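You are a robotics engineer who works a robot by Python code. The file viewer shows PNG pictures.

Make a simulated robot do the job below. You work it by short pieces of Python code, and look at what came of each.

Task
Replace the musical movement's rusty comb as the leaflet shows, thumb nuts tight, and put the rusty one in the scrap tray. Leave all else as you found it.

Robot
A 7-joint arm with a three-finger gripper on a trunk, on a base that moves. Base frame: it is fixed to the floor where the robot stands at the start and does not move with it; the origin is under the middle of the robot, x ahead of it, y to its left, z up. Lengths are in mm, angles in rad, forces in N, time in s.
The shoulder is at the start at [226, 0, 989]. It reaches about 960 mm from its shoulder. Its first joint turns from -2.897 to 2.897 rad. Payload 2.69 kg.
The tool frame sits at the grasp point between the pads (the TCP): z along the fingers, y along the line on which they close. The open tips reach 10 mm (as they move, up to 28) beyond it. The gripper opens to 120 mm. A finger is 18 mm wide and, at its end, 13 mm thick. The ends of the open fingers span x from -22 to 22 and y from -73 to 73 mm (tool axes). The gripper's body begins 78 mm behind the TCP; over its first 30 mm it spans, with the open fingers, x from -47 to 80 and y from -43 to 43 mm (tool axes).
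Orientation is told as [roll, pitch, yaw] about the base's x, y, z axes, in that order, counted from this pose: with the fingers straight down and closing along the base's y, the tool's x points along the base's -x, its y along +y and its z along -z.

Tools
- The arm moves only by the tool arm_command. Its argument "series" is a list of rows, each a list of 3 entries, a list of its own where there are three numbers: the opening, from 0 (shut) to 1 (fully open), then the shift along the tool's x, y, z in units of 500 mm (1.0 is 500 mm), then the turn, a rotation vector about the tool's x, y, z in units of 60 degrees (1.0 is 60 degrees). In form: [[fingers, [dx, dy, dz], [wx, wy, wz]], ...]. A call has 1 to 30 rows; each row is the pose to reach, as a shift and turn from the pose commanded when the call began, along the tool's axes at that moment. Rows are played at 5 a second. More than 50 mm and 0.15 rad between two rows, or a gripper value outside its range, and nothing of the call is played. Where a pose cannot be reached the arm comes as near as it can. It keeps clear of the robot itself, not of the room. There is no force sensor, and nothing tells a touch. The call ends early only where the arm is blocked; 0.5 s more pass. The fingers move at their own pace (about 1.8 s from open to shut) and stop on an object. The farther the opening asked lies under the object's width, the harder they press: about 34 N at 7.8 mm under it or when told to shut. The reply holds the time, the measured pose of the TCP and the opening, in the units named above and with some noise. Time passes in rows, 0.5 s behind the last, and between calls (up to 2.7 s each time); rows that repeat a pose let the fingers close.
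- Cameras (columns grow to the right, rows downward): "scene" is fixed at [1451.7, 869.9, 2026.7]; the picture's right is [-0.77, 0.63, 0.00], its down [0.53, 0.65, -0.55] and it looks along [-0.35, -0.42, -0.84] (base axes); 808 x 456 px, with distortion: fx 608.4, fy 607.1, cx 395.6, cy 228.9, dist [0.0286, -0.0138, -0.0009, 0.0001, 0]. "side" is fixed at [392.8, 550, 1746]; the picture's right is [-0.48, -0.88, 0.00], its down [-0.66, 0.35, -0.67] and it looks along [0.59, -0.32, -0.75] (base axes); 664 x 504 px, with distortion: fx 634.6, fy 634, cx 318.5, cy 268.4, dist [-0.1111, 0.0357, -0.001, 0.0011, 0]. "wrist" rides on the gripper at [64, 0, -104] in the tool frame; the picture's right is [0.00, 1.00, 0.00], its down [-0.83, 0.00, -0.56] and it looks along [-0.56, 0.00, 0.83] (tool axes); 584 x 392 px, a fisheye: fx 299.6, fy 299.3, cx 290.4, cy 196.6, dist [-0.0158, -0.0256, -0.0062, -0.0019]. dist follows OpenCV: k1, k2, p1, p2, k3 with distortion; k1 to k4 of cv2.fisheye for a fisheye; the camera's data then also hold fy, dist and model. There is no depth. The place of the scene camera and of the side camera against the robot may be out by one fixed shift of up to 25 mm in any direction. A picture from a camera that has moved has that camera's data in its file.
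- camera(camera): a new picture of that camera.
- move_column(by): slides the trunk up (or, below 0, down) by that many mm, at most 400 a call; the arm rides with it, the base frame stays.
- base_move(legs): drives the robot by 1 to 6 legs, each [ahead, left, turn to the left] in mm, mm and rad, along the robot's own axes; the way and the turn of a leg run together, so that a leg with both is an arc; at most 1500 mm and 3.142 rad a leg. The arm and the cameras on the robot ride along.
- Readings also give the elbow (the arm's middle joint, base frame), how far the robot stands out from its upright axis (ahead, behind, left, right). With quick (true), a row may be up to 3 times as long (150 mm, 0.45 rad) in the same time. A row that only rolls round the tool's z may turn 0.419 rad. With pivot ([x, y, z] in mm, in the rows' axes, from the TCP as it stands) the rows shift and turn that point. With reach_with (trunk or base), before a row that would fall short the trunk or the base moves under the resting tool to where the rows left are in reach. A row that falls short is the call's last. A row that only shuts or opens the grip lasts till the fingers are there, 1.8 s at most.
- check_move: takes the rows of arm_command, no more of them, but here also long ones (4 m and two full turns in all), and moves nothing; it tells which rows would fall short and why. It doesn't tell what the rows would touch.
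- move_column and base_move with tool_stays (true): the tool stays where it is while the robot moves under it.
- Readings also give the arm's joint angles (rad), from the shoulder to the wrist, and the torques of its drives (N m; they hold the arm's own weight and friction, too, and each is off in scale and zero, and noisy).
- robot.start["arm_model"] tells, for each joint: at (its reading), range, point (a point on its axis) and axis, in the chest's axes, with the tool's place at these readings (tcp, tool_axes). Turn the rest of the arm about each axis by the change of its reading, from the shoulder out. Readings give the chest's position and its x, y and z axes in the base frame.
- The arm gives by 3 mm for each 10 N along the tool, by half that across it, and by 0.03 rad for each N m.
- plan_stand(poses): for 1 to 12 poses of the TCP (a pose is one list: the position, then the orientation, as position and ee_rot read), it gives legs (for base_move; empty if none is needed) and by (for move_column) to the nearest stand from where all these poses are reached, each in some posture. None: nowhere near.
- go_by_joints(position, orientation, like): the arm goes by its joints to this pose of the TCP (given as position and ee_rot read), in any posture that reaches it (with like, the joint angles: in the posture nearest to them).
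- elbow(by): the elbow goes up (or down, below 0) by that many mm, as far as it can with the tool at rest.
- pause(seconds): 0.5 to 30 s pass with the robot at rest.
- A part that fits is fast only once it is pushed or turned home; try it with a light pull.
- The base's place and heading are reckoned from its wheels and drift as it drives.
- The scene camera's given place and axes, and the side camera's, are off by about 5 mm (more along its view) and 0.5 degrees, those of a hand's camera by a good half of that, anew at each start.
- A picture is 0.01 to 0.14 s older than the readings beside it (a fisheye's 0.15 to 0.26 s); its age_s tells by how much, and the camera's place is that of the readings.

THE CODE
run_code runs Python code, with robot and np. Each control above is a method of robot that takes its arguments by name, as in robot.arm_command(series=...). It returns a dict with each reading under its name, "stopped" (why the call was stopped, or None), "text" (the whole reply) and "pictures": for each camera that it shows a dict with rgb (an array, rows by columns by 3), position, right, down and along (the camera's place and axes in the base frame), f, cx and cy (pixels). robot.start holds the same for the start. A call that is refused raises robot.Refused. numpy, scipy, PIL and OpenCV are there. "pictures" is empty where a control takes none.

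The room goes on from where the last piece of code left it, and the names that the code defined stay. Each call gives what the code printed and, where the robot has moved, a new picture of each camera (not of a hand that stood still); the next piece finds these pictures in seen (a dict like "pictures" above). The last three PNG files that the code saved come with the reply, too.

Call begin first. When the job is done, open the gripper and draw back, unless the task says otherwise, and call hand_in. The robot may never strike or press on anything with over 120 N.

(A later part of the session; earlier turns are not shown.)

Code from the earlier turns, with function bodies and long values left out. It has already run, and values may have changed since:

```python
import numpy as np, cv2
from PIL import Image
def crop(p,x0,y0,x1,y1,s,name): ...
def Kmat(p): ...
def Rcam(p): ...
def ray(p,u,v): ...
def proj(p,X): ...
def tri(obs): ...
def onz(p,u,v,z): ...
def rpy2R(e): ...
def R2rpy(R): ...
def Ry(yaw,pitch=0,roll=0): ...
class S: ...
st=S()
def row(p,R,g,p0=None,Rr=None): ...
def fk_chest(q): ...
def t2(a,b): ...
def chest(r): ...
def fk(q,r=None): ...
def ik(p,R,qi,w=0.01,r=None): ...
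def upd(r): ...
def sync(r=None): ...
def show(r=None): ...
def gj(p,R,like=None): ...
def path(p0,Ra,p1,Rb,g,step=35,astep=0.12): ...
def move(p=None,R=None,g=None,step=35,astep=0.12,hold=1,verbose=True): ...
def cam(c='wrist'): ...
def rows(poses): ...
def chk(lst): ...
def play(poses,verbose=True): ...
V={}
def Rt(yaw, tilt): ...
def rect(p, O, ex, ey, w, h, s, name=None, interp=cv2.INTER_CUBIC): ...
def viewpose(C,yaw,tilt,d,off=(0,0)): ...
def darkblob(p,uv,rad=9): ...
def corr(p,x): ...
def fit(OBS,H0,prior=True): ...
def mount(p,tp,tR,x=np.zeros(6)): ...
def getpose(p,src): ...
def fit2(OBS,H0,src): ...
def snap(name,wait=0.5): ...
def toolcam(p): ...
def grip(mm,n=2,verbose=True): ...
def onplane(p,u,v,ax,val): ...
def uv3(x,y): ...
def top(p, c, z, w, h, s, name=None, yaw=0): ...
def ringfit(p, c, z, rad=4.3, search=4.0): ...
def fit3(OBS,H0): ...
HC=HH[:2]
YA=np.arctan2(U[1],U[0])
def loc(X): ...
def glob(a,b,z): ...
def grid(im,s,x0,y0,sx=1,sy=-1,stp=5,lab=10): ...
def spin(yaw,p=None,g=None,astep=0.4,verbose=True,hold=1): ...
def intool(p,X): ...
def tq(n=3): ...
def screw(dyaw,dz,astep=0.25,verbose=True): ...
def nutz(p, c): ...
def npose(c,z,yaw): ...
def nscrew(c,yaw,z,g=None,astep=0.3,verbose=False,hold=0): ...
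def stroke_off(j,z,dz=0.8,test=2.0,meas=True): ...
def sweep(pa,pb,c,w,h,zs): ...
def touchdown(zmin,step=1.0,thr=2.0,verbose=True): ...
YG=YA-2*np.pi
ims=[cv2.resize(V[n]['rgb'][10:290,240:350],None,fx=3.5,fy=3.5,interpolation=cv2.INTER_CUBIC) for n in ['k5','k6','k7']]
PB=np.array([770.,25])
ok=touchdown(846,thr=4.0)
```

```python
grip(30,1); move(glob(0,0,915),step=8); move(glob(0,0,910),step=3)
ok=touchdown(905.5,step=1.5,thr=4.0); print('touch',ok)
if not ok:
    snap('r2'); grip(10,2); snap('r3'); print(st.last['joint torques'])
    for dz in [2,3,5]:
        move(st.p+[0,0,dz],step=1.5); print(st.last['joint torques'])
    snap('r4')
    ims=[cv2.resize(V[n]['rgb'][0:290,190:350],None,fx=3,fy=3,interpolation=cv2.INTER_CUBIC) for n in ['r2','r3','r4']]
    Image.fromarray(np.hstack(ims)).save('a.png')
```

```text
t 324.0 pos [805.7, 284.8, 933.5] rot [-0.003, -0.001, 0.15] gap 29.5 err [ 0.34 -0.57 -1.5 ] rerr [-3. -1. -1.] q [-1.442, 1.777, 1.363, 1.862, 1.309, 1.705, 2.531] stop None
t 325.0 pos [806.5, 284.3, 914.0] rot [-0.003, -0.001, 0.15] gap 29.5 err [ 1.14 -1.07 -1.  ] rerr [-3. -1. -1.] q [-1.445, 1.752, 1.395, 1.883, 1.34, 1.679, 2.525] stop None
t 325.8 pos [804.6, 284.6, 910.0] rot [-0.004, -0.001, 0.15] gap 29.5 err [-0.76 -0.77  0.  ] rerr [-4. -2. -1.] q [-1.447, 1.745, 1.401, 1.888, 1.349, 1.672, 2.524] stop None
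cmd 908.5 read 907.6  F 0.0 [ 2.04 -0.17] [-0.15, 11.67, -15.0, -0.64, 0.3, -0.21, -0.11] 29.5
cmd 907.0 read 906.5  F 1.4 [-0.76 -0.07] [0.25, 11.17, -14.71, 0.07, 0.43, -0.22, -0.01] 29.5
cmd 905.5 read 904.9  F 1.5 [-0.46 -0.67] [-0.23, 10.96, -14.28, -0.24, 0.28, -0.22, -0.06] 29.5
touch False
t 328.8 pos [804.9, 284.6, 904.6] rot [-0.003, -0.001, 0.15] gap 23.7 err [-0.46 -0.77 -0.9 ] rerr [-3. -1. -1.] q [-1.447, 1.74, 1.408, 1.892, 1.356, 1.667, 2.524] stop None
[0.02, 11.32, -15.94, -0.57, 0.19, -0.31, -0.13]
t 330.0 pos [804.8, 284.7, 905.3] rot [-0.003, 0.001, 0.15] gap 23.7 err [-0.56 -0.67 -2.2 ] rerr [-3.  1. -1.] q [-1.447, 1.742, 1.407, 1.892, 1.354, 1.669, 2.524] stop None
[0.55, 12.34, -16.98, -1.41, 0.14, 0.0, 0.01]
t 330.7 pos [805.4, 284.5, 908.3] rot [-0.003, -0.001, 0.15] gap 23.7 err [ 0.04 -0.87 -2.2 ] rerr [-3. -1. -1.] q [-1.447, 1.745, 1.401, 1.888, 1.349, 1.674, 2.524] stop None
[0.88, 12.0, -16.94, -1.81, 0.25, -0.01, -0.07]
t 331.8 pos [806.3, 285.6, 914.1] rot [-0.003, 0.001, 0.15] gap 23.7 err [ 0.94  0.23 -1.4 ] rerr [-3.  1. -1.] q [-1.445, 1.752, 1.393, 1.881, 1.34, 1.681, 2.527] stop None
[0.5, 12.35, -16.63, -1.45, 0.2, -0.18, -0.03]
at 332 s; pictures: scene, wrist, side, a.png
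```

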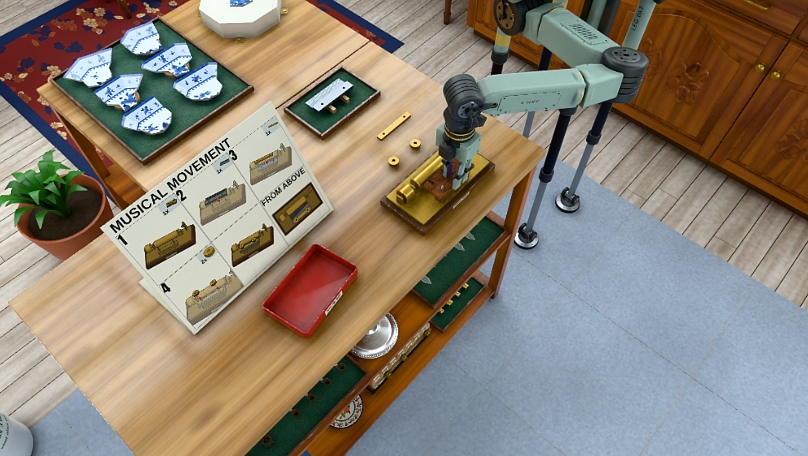

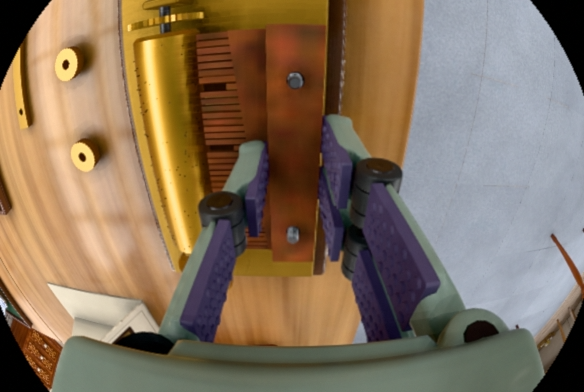

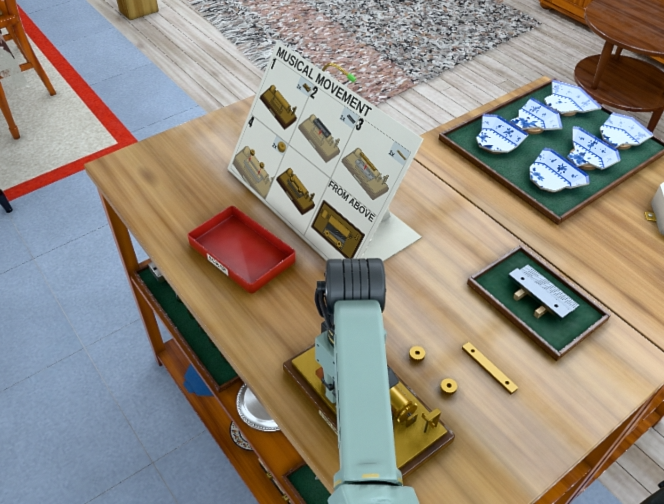

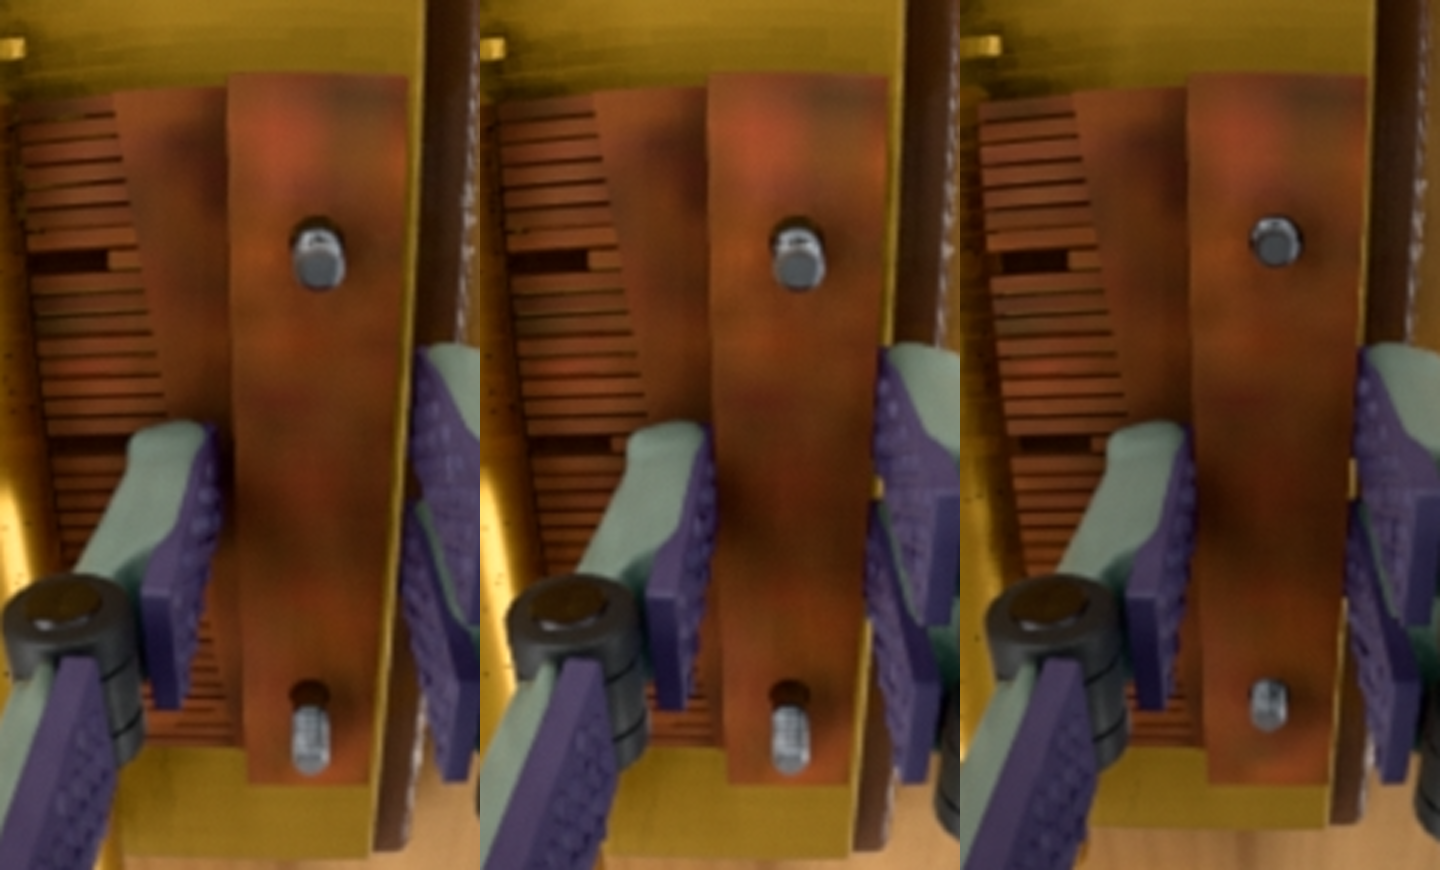

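```python
for dz in [6,6,6]:
    move(st.p+[0,0,dz],step=2); print(st.last['joint torques']); snap('r5_%d'%round(st.p[2]))
move(st.p+[0,0,10],step=5); snap('r6')
print(st.p)
ims=[cv2.resize(V[n]['rgb'][0:290,190:350],None,fx=3,fy=3,interpolation=cv2.INTER_CUBIC) for n in ['r5_928','r5_934','r6']]
Image.fromarray(np.hstack(ims)).save('a.png')
PR=np.array([935.,55])
move(glob(0,0,985),step=15); move([*PR,985],step=20); move([*PR,875],step=20); move([*PR,858],step=6)
ok=touchdown(848,thr=6.0); print(ok)
```

```text
t 333.2 pos [806.2, 285.1, 920.9] rot [-0.003, -0.001, 0.15] gap 23.7 err [ 0.84 -0.27 -0.6 ] rerr [-3. -1. -1.] q [-1.443, 1.761, 1.382, 1.876, 1.33, 1.689, 2.527] stop None
[0.45, 12.22, -16.94, -1.59, 0.15, -0.07, 0.04]
t 334.9 pos [804.8, 286.2, 925.9] rot [-0.003, -0.001, 0.15] gap 23.7 err [-0.56  0.83 -1.6 ] rerr [-3. -1. -1.] q [-1.445, 1.768, 1.372, 1.871, 1.321, 1.696, 2.531] stop None
[0.18, 11.72, -17.04, -1.63, 0.29, -0.03, -0.03]
t 336.2 pos [805.6, 285.4, 931.6] rot [-0.003, -0.001, 0.15] gap 23.7 err [ 0.24  0.03 -1.9 ] rerr [-3. -1. -1.] q [-1.443, 1.775, 1.363, 1.866, 1.311, 1.705, 2.531] stop None
[0.63, 12.36, -16.6, -1.56, 0.21, -0.01, -0.01]
t 337.4 pos [806.0, 286.0, 941.2] rot [-0.003, -0.001, 0.15] gap 23.7 err [ 0.64  0.63 -2.3 ] rerr [-3. -1. -1.] q [-1.442, 1.787, 1.349, 1.854, 1.297, 1.717, 2.534] stop None
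[805.36 285.37 943.5 ]
t 338.9 pos [804.3, 285.9, 984.8] rot [-0.003, 0.001, 0.15] gap 23.7 err [-1.06  0.53 -0.2 ] rerr [-3.  1. -1.] q [-1.433, 1.836, 1.285, 1.803, 1.237, 1.775, 2.548] stop None
t 342.4 pos [933.9, 54.7, 984.5] rot [-0.007, -0.004, 0.151] gap 23.7 err [-1.1 -0.3 -0.5] rerr [-6. -5.  0.] q [-0.778, 1.913, 1.435, 1.51, 1.234, 1.712, 2.211] stop None
t 344.0 pos [933.7, 53.5, 874.1] rot [-0.007, -0.004, 0.151] gap 23.7 err [-1.3 -1.5 -0.9] rerr [-6. -5.  0.] q [-0.798, 1.792, 1.573, 1.623, 1.349, 1.552, 2.168] stop None
t 344.9 pos [934.5, 54.4, 857.0] rot [-0.007, -0.002, 0.153] gap 23.7 err [-0.5 -0.6 -1. ] rerr [-7. -3.  2.] q [-0.796, 1.772, 1.595, 1.63, 1.372, 1.529, 2.164] stop None
cmd 857.0 read 857.1  F 0.0 [-0.4 -0.6] [0.53, 13.95, -16.37, -1.37, 0.3, -0.28, -0.02] 23.7
cmd 856.0 read 856.4  F -1.0 [ 0.1 -1. ] [-0.46, 13.77, -17.38, -0.81, 0.27, -0.29, -0.14] 23.7
cmd 855.0 read 853.3  F -0.1 [0.9 1. ] [0.36, 13.15, -17.57, -1.09, 0.34, -0.32, 0.0] 23.7
cmd 854.0 read 853.3  F -1.6 [0.3 0.6] [0.38, 14.3, -17.64, -1.51, 0.15, 0.13, 0.0] 23.7
cmd 853.0 read 852.2  F -0.3 [-0.1  0. ] [0.8, 13.94, -16.98, -1.64, 0.15, -0.08, -0.03] 23.7
cmd 852.0 read 852.1  F 1.8 [-0.1 -0.1] [1.04, 13.42, -15.95, -1.13, 0.22, -0.11, 0.03] 23.7
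cmd 851.0 read 851.9  F 5.4 [ 0.  -0.1] [0.37, 12.64, -14.09, -0.62, 0.35, -0.37, -0.07] 23.7
cmd 850.0 read 851.9  F 7.7 [ 0.  -0.2] [0.7, 11.91, -13.23, 0.12, 0.09, -0.24, -0.02] 23.7
True
at 349 s; pictures: scene, wrist, side, a.png
```

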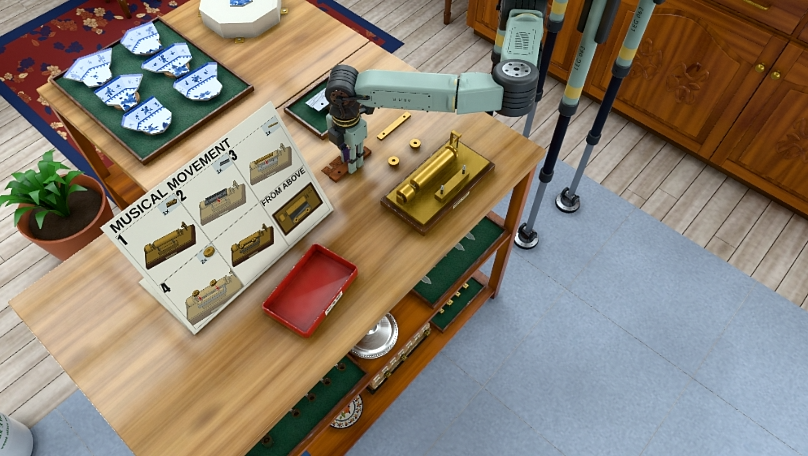

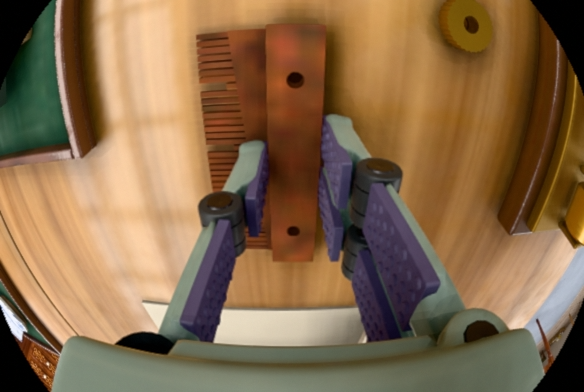

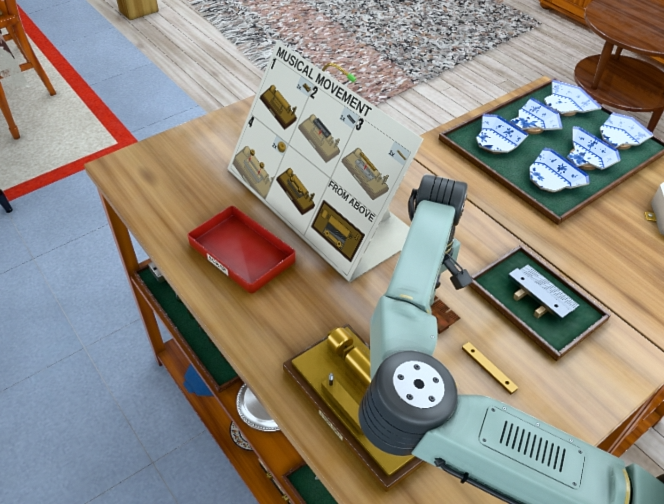

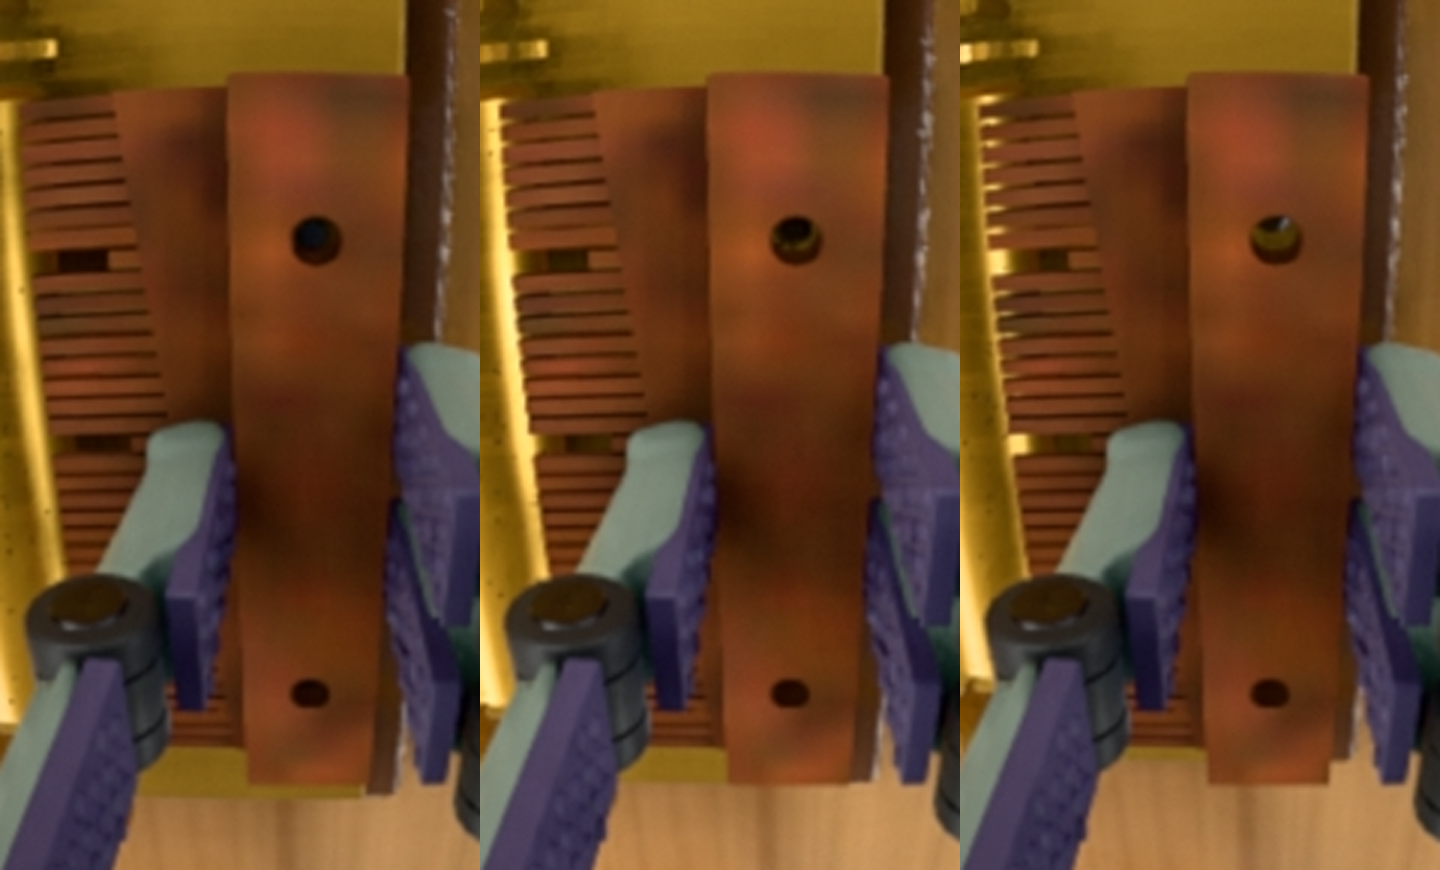

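```python
move(st.p+[0,0,1.6]); ZR=st.p[2]; snap('r7'); grip(34); snap('r8')
move(st.p+[0,0,30],step=15); move([*PR,985]); move(glob(0,0,985)); move(glob(0,0,940)); snap('e1')
CC=HC.mean(0); dU=HC[0]-HC[1]; YC=np.arctan2(dU[1],dU[0])-2*np.pi; print(CC,YC+2*np.pi)
move(glob(0,0,985)); move([*CC[:2],985],Ry(YC)); st.yaw=YC; move([*CC[:2],CC[2]+50]); snap('e2')
for j in range(2):
    c,a=darkblob(V['e2'],proj(V['e2'],HC[j])[0],5); print(onz(V['e2'],*c,HC[j][2]),HC[j],a)
for j,uv in enumerate([(295.5,79.5),(293.3,231)]):
    c,a=darkblob(V['r7'],uv,5); print(c,a,onz(toolcam(V['r7']),*c,21.0))
crop(V['e1'],180,0,400,300,3.5,'a.png')
```

```text
t 349.1 pos [934.9, 54.8, 851.9] rot [-0.004, 0.0, 0.149] gap 23.7 err [-0.1 -0.2  0.3] rerr [-4. -1. -2.] q [-0.794, 1.765, 1.602, 1.628, 1.377, 1.524, 2.164] stop None
t 350.8 pos [935.6, 53.6, 852.2] rot [-0.004, 0.0, 0.149] gap 33.7 err [ 0.6 -1.4  0.6] rerr [-4. -1. -2.] q [-0.794, 1.763, 1.604, 1.628, 1.379, 1.522, 2.164] stop None
t 352.2 pos [935.2, 56.8, 881.3] rot [-0.004, 0.0, 0.149] gap 33.7 err [ 0.2  1.8 -0.3] rerr [-4. -1. -2.] q [-0.796, 1.798, 1.566, 1.613, 1.34, 1.562, 2.175] stop None
t 353.4 pos [934.9, 55.9, 984.9] rot [-0.004, 0.002, 0.149] gap 33.7 err [-0.1  0.9 -0.1] rerr [-4.  1. -2.] q [-0.778, 1.922, 1.442, 1.503, 1.222, 1.71, 2.218] stop None
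t 355.6 pos [803.1, 285.9, 983.2] rot [-0.004, 0.0, 0.149] gap 33.7 err [-2.26  0.53 -1.8 ] rerr [-4. -1. -2.] q [-1.436, 1.843, 1.285, 1.801, 1.229, 1.772, 2.552] stop None
t 356.3 pos [804.2, 285.2, 938.0] rot [-0.004, 0.002, 0.15] gap 33.7 err [-1.16 -0.17 -2.  ] rerr [-4.  1. -1.] q [-1.447, 1.799, 1.36, 1.857, 1.286, 1.7, 2.538] stop None
[ 843.3  -140.85  852.86] 0.14854255014252438
t 357.7 pos [805.4, 285.2, 984.2] rot [-0.004, 0.0, 0.149] gap 33.7 err [ 0.04 -0.17 -0.8 ] rerr [-4. -1. -2.] q [-1.435, 1.854, 1.292, 1.798, 1.223, 1.763, 2.553] stop None
t 360.8 pos [842.5, -141.0, 985.2] rot [-0.003, -0.002, 0.151] gap 33.7 err [-0.8  -0.15  0.2 ] rerr [-3. -2.  2.] q [-0.468, 1.944, 1.401, 1.682, 1.178, 1.684, 1.721] stop None
t 362.1 pos [843.9, -141.5, 903.0] rot [-0.005, -0.001, 0.149] gap 33.7 err [ 0.6  -0.65  0.14] rerr [-5. -2.  0.] q [-0.48, 1.843, 1.51, 1.777, 1.292, 1.569, 1.684] stop None
[ 883.88 -134.72  852.76] [ 882.94 -134.91  852.76] 72.9375
[ 804.64 -146.4   852.96] [ 803.66 -146.78  852.96] 126.5625
[294.8   79.47] 185.3125 [39.34 -0.27 21.  ]
[293.04 230.69] 92.5 [-40.51  -0.01  21.  ]
at 363 s; pictures: scene, wrist, side, a.png
```

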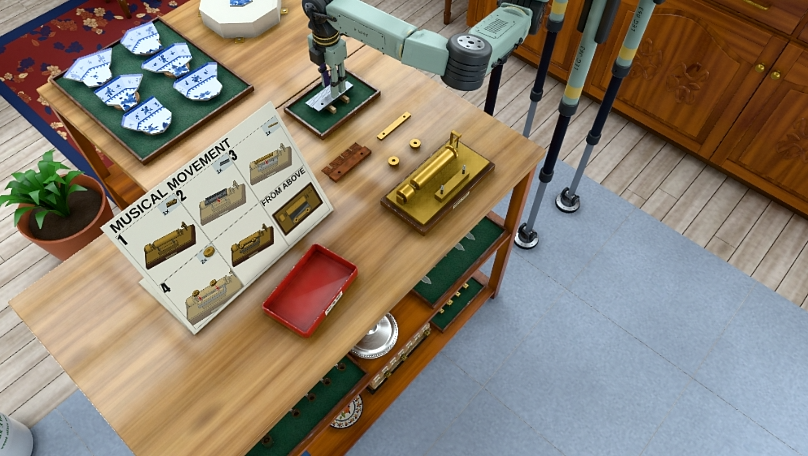

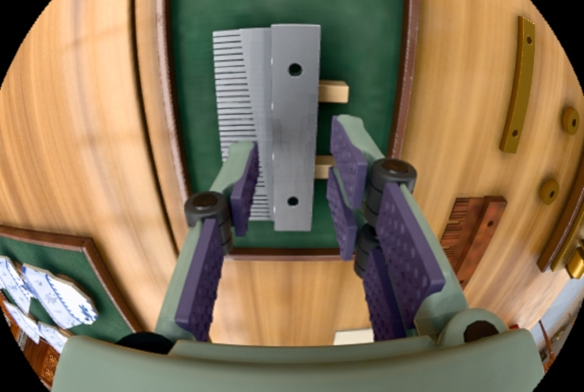

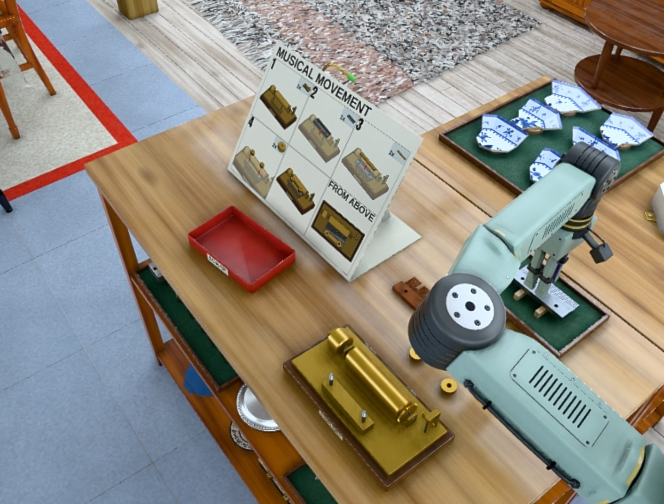

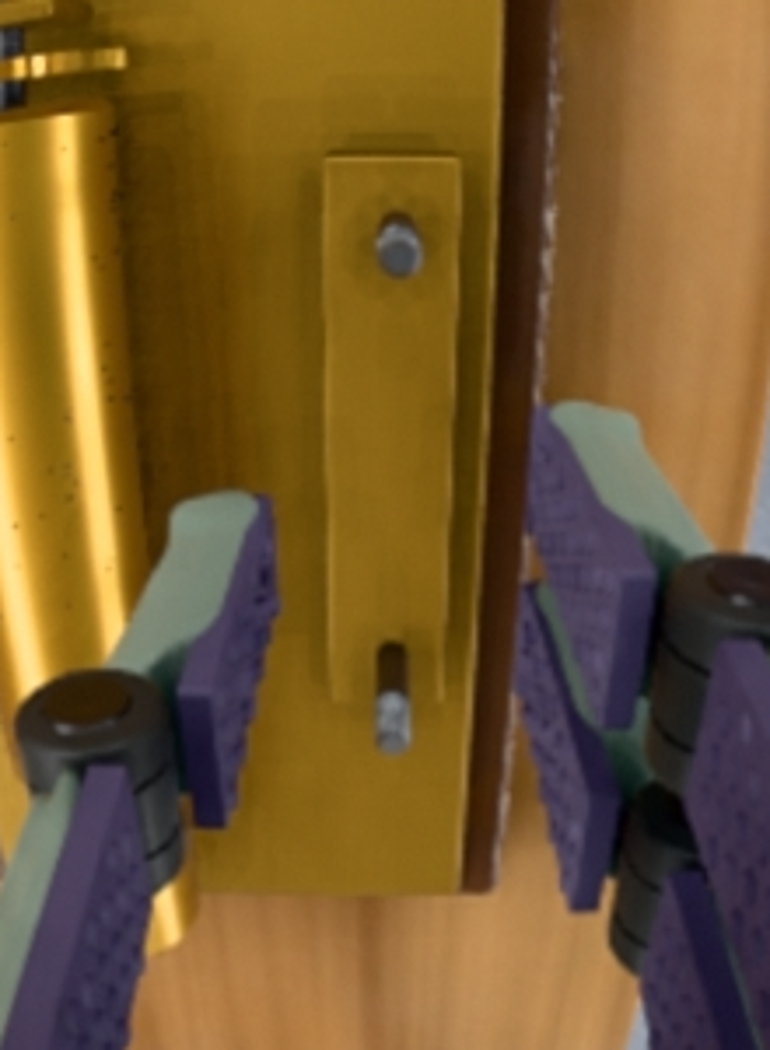

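```python
grip(30,1); G=np.array([843.7,-140.7,0])
move(G+[0,0,884],step=8); snap('e3'); move(G+[0,0,878.4],step=3)
ok=touchdown(873.9,step=1.5,thr=4.0); print('touch',ok)
if not ok:
    snap('e4'); grip(10,2); snap('e5'); print(st.last['joint torques'])
    move(st.p+[0,0,6],step=2); move(st.p+[0,0,24],step=6); snap('e6')
    for n in ['r7','e4','e5','e6']:
        for j,uv in enumerate([(295.5,79.5),(293.3,231)]):
            c,a=darkblob(V[n],uv,5); print(n,c,a,onz(toolcam(V[n]),*c,21.0))
    ims=[cv2.resize(V[n]['rgb'][0:290,190:350],None,fx=3,fy=3,interpolation=cv2.INTER_CUBIC) for n in ['r6','e5','e6']]
    Image.fromarray(np.hstack(ims)).save('a.png')
```

```text
t 363.1 pos [843.7, -141.6, 903.0] rot [-0.005, -0.003, 0.149] gap 29.8 err [ 0.4  -0.75  0.14] rerr [-5. -4.  0.] q [-0.48, 1.843, 1.51, 1.778, 1.292, 1.569, 1.684] stop None
t 364.1 pos [842.9, -141.2, 884.1] rot [-0.005, -0.003, 0.15] gap 29.8 err [-0.8 -0.5  0.1] rerr [-4. -4.  1.] q [-0.483, 1.82, 1.538, 1.792, 1.319, 1.543, 1.679] stop None
t 365.4 pos [843.6, -141.4, 879.9] rot [-0.005, -0.003, 0.149] gap 29.8 err [-0.1 -0.7  1.5] rerr [-5. -4.  0.] q [-0.48, 1.813, 1.545, 1.798, 1.33, 1.536, 1.676] stop None
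cmd 876.9 read 878.0  F 0.0 [ 0.1 -1.5] [0.51, 11.46, -14.63, -0.8, 0.28, -0.18, -0.1] 29.8
cmd 875.4 read 875.4  F -0.5 [-0.5  0.4] [0.66, 11.69, -14.73, -1.12, 0.27, -0.25, 0.0] 29.8
cmd 873.9 read 875.3  F -0.3 [-0.6 -1.5] [0.18, 11.78, -14.74, -0.91, 0.32, -0.15, -0.07] 29.8
touch False
t 368.4 pos [843.1, -142.2, 875.1] rot [-0.005, -0.003, 0.149] gap 24.1 err [-0.6 -1.5  1.2] rerr [-5. -4.  0.] q [-0.48, 1.808, 1.552, 1.799, 1.335, 1.531, 1.674] stop None
[0.36, 11.68, -15.47, -1.12, 0.16, -0.2, -0.05]
t 369.8 pos [842.6, -141.0, 878.2] rot [-0.004, -0.001, 0.149] gap 24.1 err [-1.1 -0.3 -1.7] rerr [-4. -2.  0.] q [-0.48, 1.813, 1.545, 1.796, 1.328, 1.536, 1.676] stop None
t 370.9 pos [844.1, -141.5, 902.7] rot [-0.005, -0.001, 0.149] gap 24.1 err [ 0.4 -0.8 -1.2] rerr [-5. -2.  0.] q [-0.48, 1.843, 1.508, 1.777, 1.292, 1.571, 1.686] stop None
r7 [294.8   79.47] 185.3125 [39.34 -0.27 21.  ]
r7 [293.04 230.69] 92.5 [-40.51  -0.01  21.  ]
e4 [295.46  80.47] 185.5625 [38.91  0.01 21.  ]
e4 [293.   230.94] 86.8125 [-40.69  -0.03  21.  ]
e5 [294.74  80.36] 184.125 [38.95 -0.29 21.  ]
e5 [292.68 230.94] 89.875 [-40.69  -0.2   21.  ]
e6 [294.99  76.  ] 57.625 [40.84 -0.21 21.  ]
e6 [292.74 230.91] 88.1875 [-40.67  -0.17  21.  ]
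at 371 s; pictures: scene, wrist, side, a.png
```

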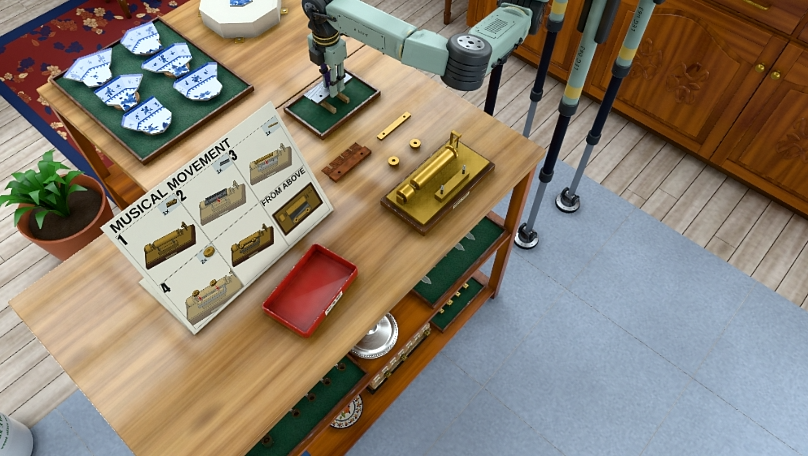

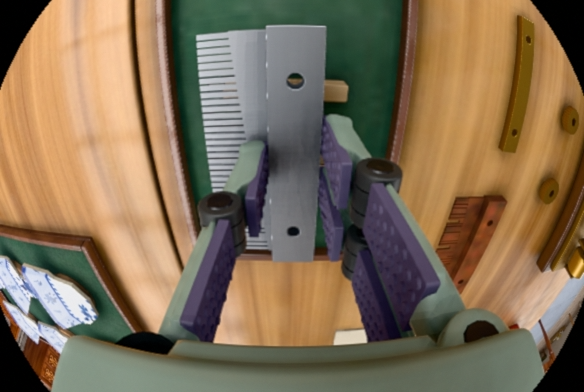

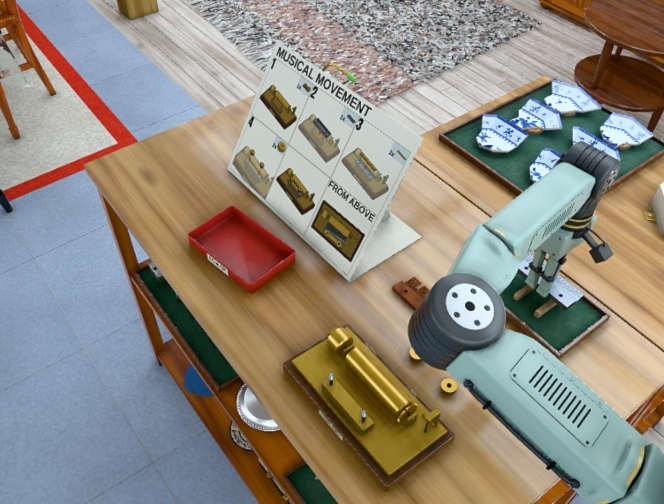

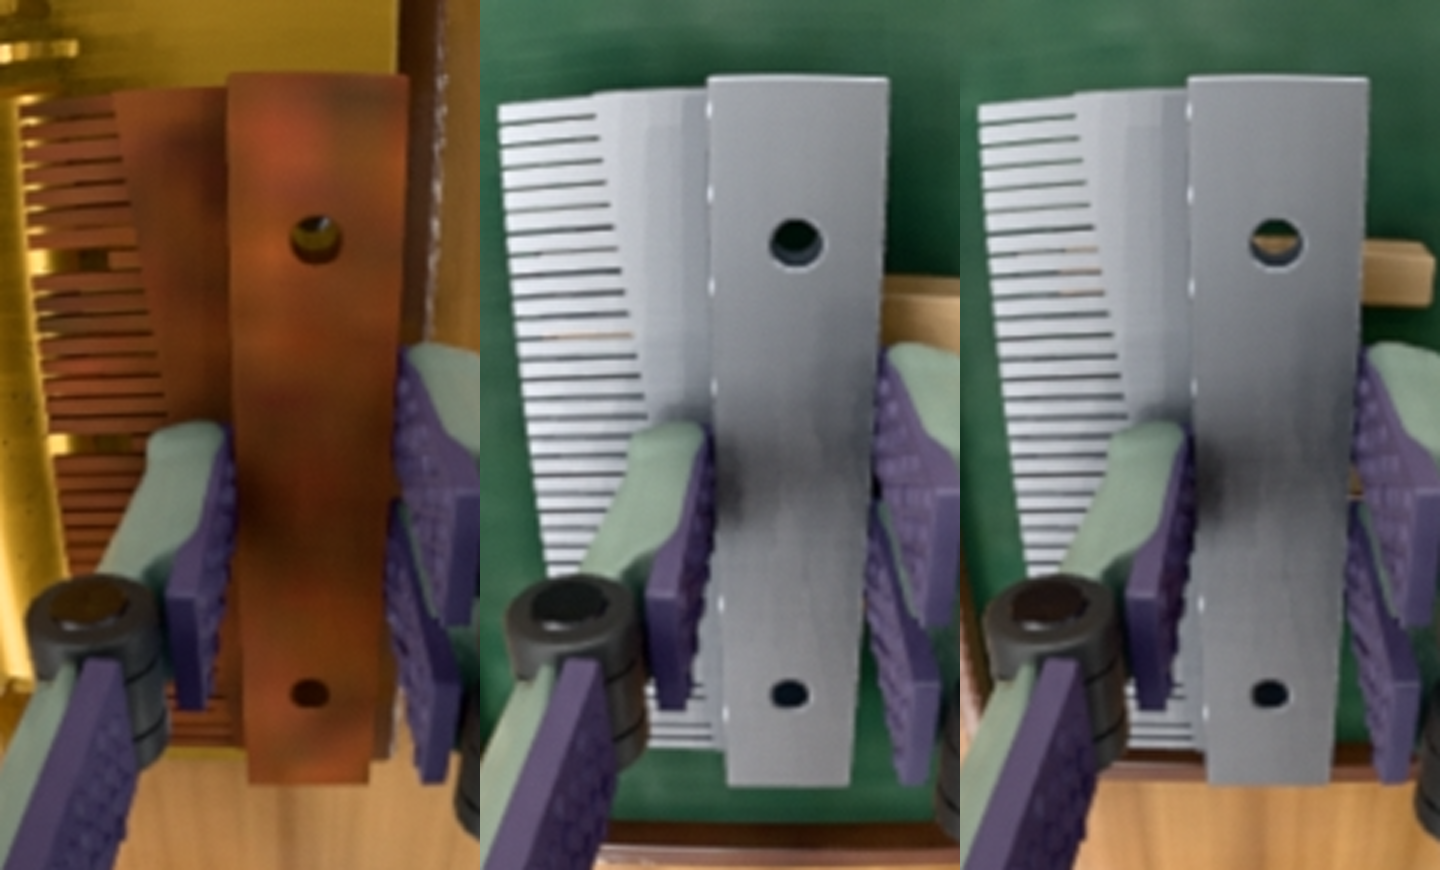

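```python
move(G+[0,0,985],step=15); move(glob(0,0,985),Ry(YG),step=20); st.yaw=YG
move(glob(-0.3,0,943.5),step=8); snap('i1')
def shift(pa,pb,c,z,w,h):
    # where the scene of pb lies against pa (local a,b), on plane z
    s=6; A=top(pa,c,z,w,h,s,yaw=YA).astype(np.float32).mean(2); B=top(pb,c,z,w+6,h+6,s,yaw=YA).astype(np.float32).mean(2)
    A-=cv2.GaussianBlur(A,(0,0),12); B-=cv2.GaussianBlur(B,(0,0),12)
    m=cv2.matchTemplate(B,A,cv2.TM_CCOEFF_NORMED); j=np.unravel_index(m.argmax(),m.shape)
    return np.array([(j[1]-3*s)/s,-(j[0]-3*s)/s]),round(float(m.max()),2)
print(shift(V['r6'],V['i1'],glob(-70,-59,0),885,26,36), shift(V['r6'],V['i1'],glob(-35,-175,0),835,40,40), shift(V['r6'],V['i1'],glob(20,-170,0),835,40,40))
ims=[cv2.resize(V[n]['rgb'][0:290,130:350],None,fx=3,fy=3,interpolation=cv2.INTER_CUBIC) for n in ['r6','i1']]
Image.fromarray(np.hstack(ims)).save('a.png')
```

```text
t 373.0 pos [842.9, -140.1, 986.1] rot [-0.005, -0.003, 0.149] gap 24.1 err [-0.8  0.6  1.1] rerr [-5. -4.  0.] q [-0.473, 1.937, 1.395, 1.686, 1.183, 1.688, 1.723] stop None
t 377.9 pos [805.0, 285.3, 982.6] rot [-0.005, -0.001, 0.149] gap 24.1 err [-0.36 -0.07 -2.4 ] rerr [-5. -2. -2.] q [-1.433, 1.841, 1.288, 1.803, 1.232, 1.768, 2.548] stop None
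t 379.5 pos [804.0, 285.6, 942.3] rot [-0.005, -0.001, 0.15] gap 24.1 err [-1.06  0.28 -1.2 ] rerr [-5. -2. -1.] q [-1.445, 1.789, 1.346, 1.857, 1.292, 1.717, 2.534] stop None
(array([0.67, 0.5 ]), 0.76) (array([0.5 , 1.17]), 0.9) (array([0.  , 1.17]), 0.97)
at 380 s; pictures: scene, wrist, side, a.png
```

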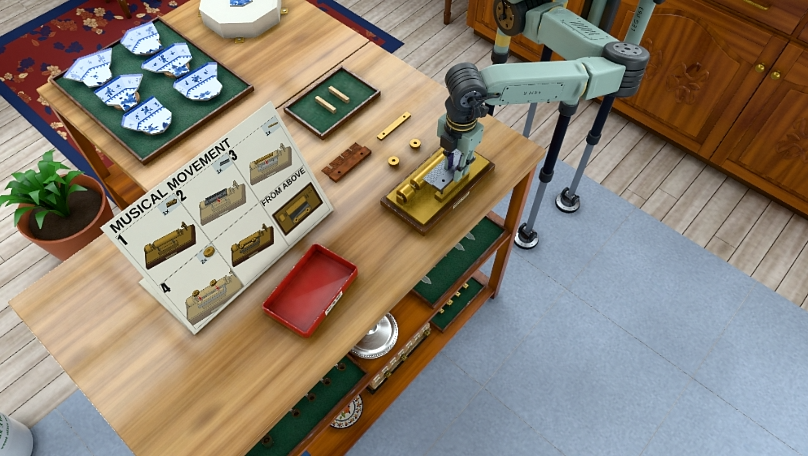

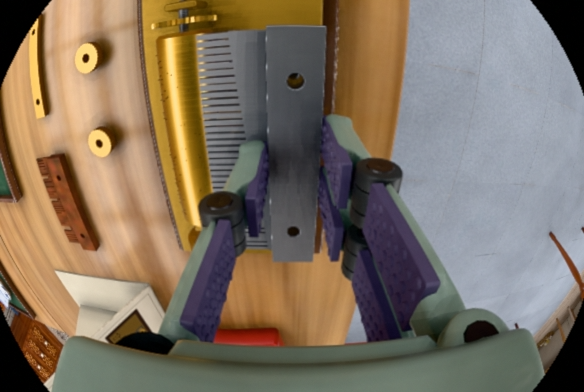

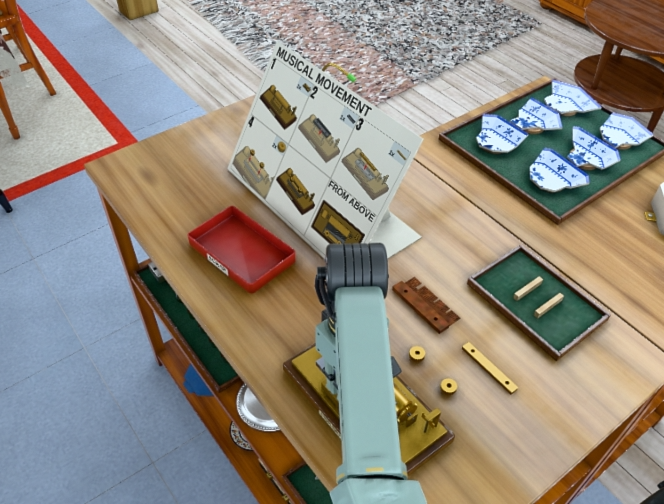

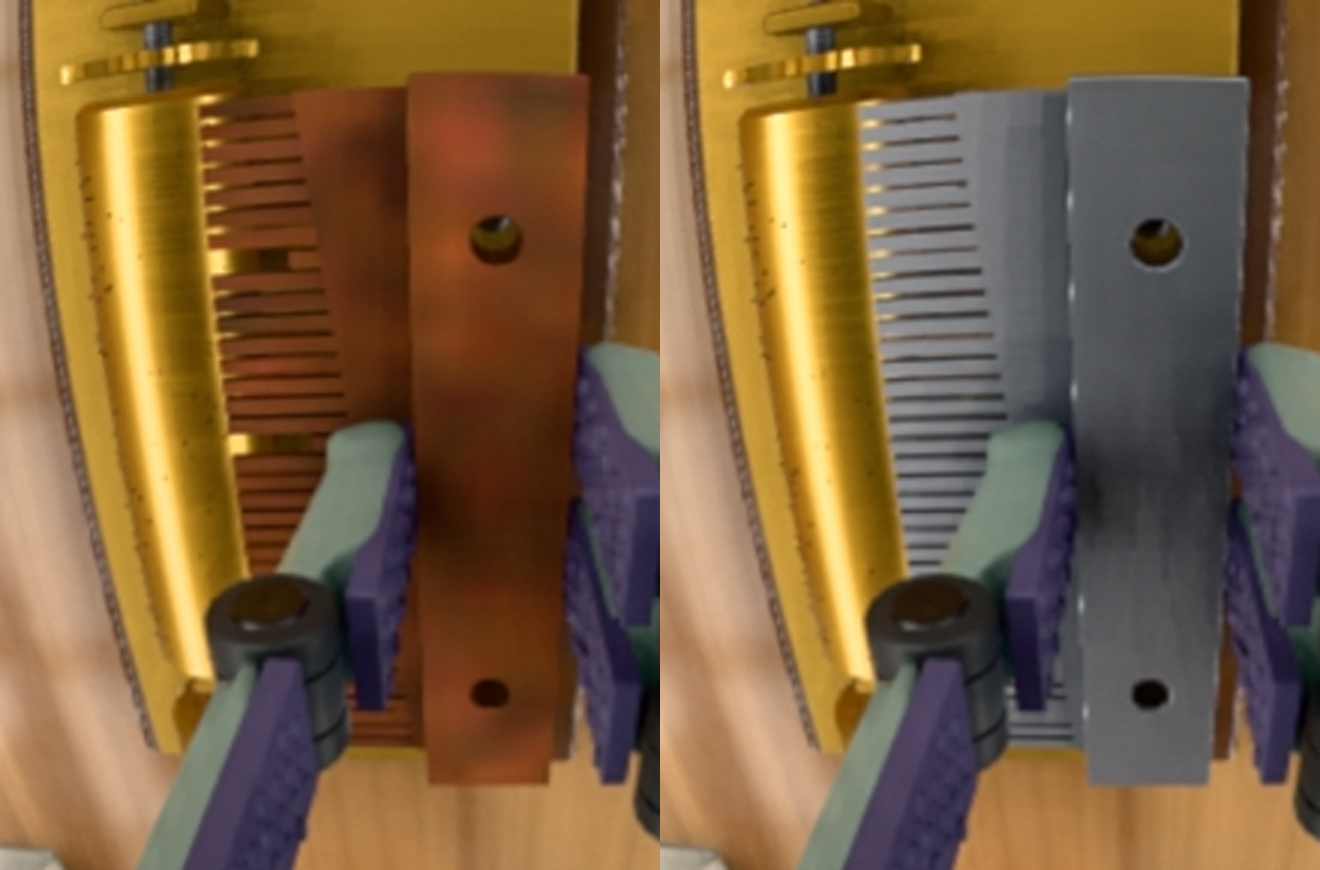

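```python
move(glob(0.1,0.3,939),step=3)
ok=touchdown(927,step=1.5,thr=5.0); print('touch',ok); snap('i2')
if not ok:
    ok=touchdown(911,step=2,thr=5.0); print('touch',ok); snap('i3')
crop(V['i3' if 'i3' in V else 'i2'],150,0,400,290,3.5,'a.png')
```

```text
t 380.6 pos [804.7, 285.5, 938.4] rot [-0.004, -0.001, 0.149] gap 24.1 err [-0.71 -0.18 -0.6 ] rerr [-4. -2. -2.] q [-1.445, 1.782, 1.353, 1.861, 1.3, 1.712, 2.532] stop None
cmd 937.5 read 935.7  F 0.0 [0.09 0.62] [0.3, 11.89, -15.99, -1.38, 0.31, -0.19, -0.03] 24.1
cmd 936.0 read 935.2  F -1.1 [0.09 0.62] [0.07, 12.03, -16.56, -1.23, 0.25, -0.23, -0.01] 24.1
cmd 934.5 read 933.0  F -0.1 [-0.61  0.42] [0.08, 11.58, -16.62, -1.21, 0.28, -0.31, -0.01] 24.1
cmd 933.0 read 931.2  F -0.1 [ 0.19 -0.28] [0.42, 11.72, -16.44, -1.92, 0.21, 0.06, -0.06] 24.1
cmd 931.5 read 930.4  F 0.3 [-1.31  0.32] [0.28, 11.43, -16.36, -1.85, 0.17, -0.16, 0.01] 24.1
cmd 930.0 read 929.5  F -0.5 [0.49 0.52] [0.03, 11.61, -16.83, -1.41, 0.23, -0.17, -0.05] 24.1
cmd 928.5 read 927.7  F -0.0 [ 1.59 -0.28] [0.67, 11.56, -16.6, -1.32, 0.33, -0.31, -0.07] 24.1
cmd 927.0 read 924.5  F -1.1 [-0.51 -1.58] [0.75, 12.28, -16.51, -2.08, 0.3, -0.05, -0.09] 24.1
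touch False
cmd 925.0 read 924.1  F 0.0 [ 0.09 -0.08] [-0.09, 11.73, -16.8, -1.43, 0.32, -0.21, -0.08] 24.1
cmd 923.0 read 922.1  F 0.7 [-0.01  0.82] [0.4, 11.81, -16.29, -1.58, 0.39, -0.37, -0.09] 24.1
cmd 921.0 read 921.4  F 5.0 [ 0.59 -0.28] [0.86, 11.02, -14.19, -1.47, 0.2, -0.07, -0.07] 24.1
cmd 919.0 read 921.4  F 9.3 [ 0.59 -0.28] [1.24, 10.08, -12.27, -0.97, 0.12, 0.17, -0.04] 24.1
touch True
at 387 s; pictures: scene, wrist, side, a.png
```

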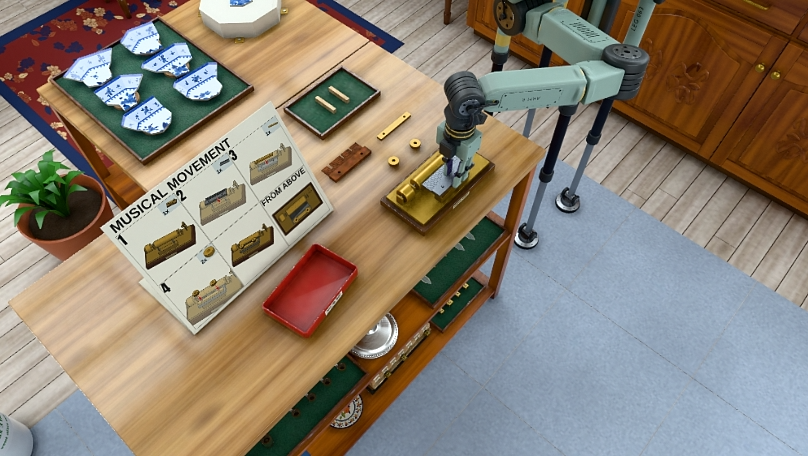

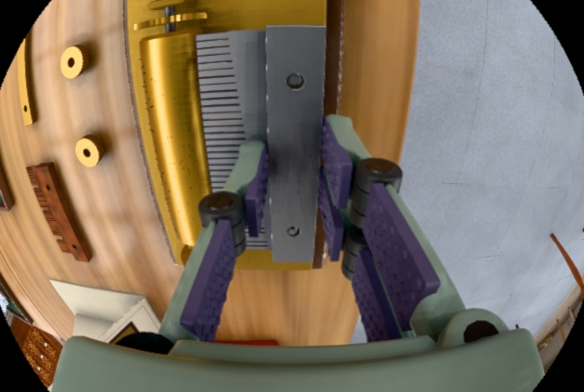

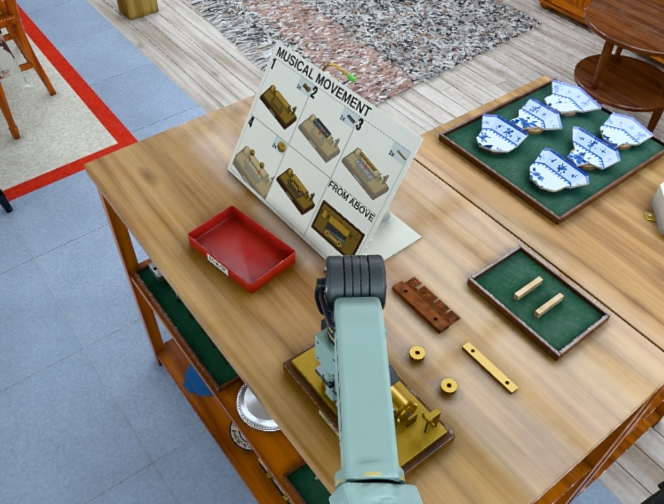

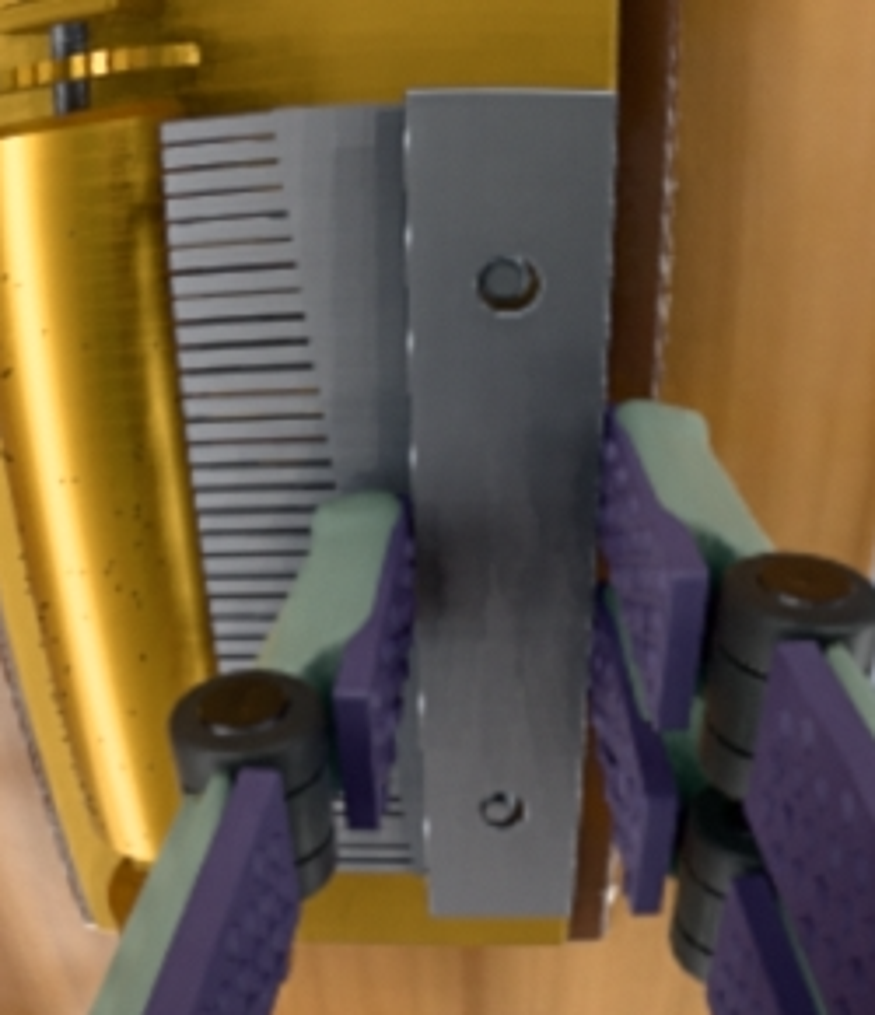

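```python
move(glob(0.1,0.3,924.5),step=2); move(glob(-0.4,-0.05,924.5)); snap('i4')
ok=touchdown(912,step=1.0,thr=5.0); print('touch',ok); snap('i5')
ims=[np.vstack([cv2.resize(V[n]['rgb'][60:100,275:315],None,fx=10,fy=10,interpolation=cv2.INTER_CUBIC),cv2.resize(V[n]['rgb'][211:251,273:313],None,fx=10,fy=10,interpolation=cv2.INTER_CUBIC)]) for n in ['i3','i4','i5']]
Image.fromarray(np.hstack(ims)).save('a.png')
```

```text
t 388.4 pos [806.5, 286.5, 924.2] rot [-0.005, -0.001, 0.149] gap 24.1 err [ 1.09  0.82 -0.3 ] rerr [-5. -2. -2.] q [-1.449, 1.775, 1.384, 1.873, 1.314, 1.681, 2.532] stop None
t 388.8 pos [805.0, 285.1, 922.8] rot [-0.004, -0.001, 0.149] gap 24.1 err [ 0.03 -0.16 -1.7 ] rerr [-4. -2. -2.] q [-1.449, 1.775, 1.384, 1.876, 1.314, 1.681, 2.531] stop None
cmd 923.5 read 921.0  F 0.0 [ 0.63 -0.66] [0.26, 11.77, -17.07, -1.17, 0.34, -0.23, -0.07] 24.1
cmd 922.5 read 920.8  F 0.8 [1.23 0.24] [0.64, 11.77, -16.66, -0.94, 0.32, -0.24, -0.03] 24.1
cmd 921.5 read 920.8  F 0.4 [1.23 0.14] [-0.1, 11.77, -16.44, -1.92, 0.24, -0.13, -0.05] 24.1
cmd 920.5 read 919.4  F 0.0 [-0.87 -0.06] [0.9, 12.13, -16.35, -1.21, 0.3, -0.18, -0.07] 24.1
cmd 919.5 read 918.6  F -0.8 [-0.47 -0.16] [0.58, 12.37, -16.41, -2.07, 0.39, 0.06, -0.01] 24.1
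cmd 918.5 read 917.1  F 0.3 [0.33 0.94] [0.34, 11.94, -16.23, -1.49, 0.38, -0.04, -0.14] 24.1
cmd 917.5 read 915.6  F -0.6 [-0.77 -0.06] [-0.01, 12.3, -16.55, -0.91, 0.3, -0.26, -0.06] 24.1
cmd 916.5 read 916.2  F -0.2 [0.23 0.14] [-0.67, 11.65, -16.82, -0.97, 0.38, -0.18, 0.05] 24.1
cmd 915.5 read 916.2  F -1.5 [0.23 0.14] [-0.02, 12.09, -17.19, -1.13, 0.18, -0.05, -0.04] 24.1
cmd 914.5 read 914.4  F -0.8 [ 0.03 -0.26] [0.14, 11.96, -16.88, -1.24, 0.2, -0.14, -0.04] 24.1
cmd 913.5 read 913.7  F -1.1 [0.23 0.54] [0.16, 11.87, -17.17, -0.99, 0.22, -0.23, -0.07] 24.1
cmd 912.5 read 912.2  F 0.6 [ 0.03 -0.86] [0.15, 11.77, -16.38, -0.58, 0.32, -0.3, -0.03] 24.1
touch False
at 395 s; pictures: scene, wrist, side, a.png
```

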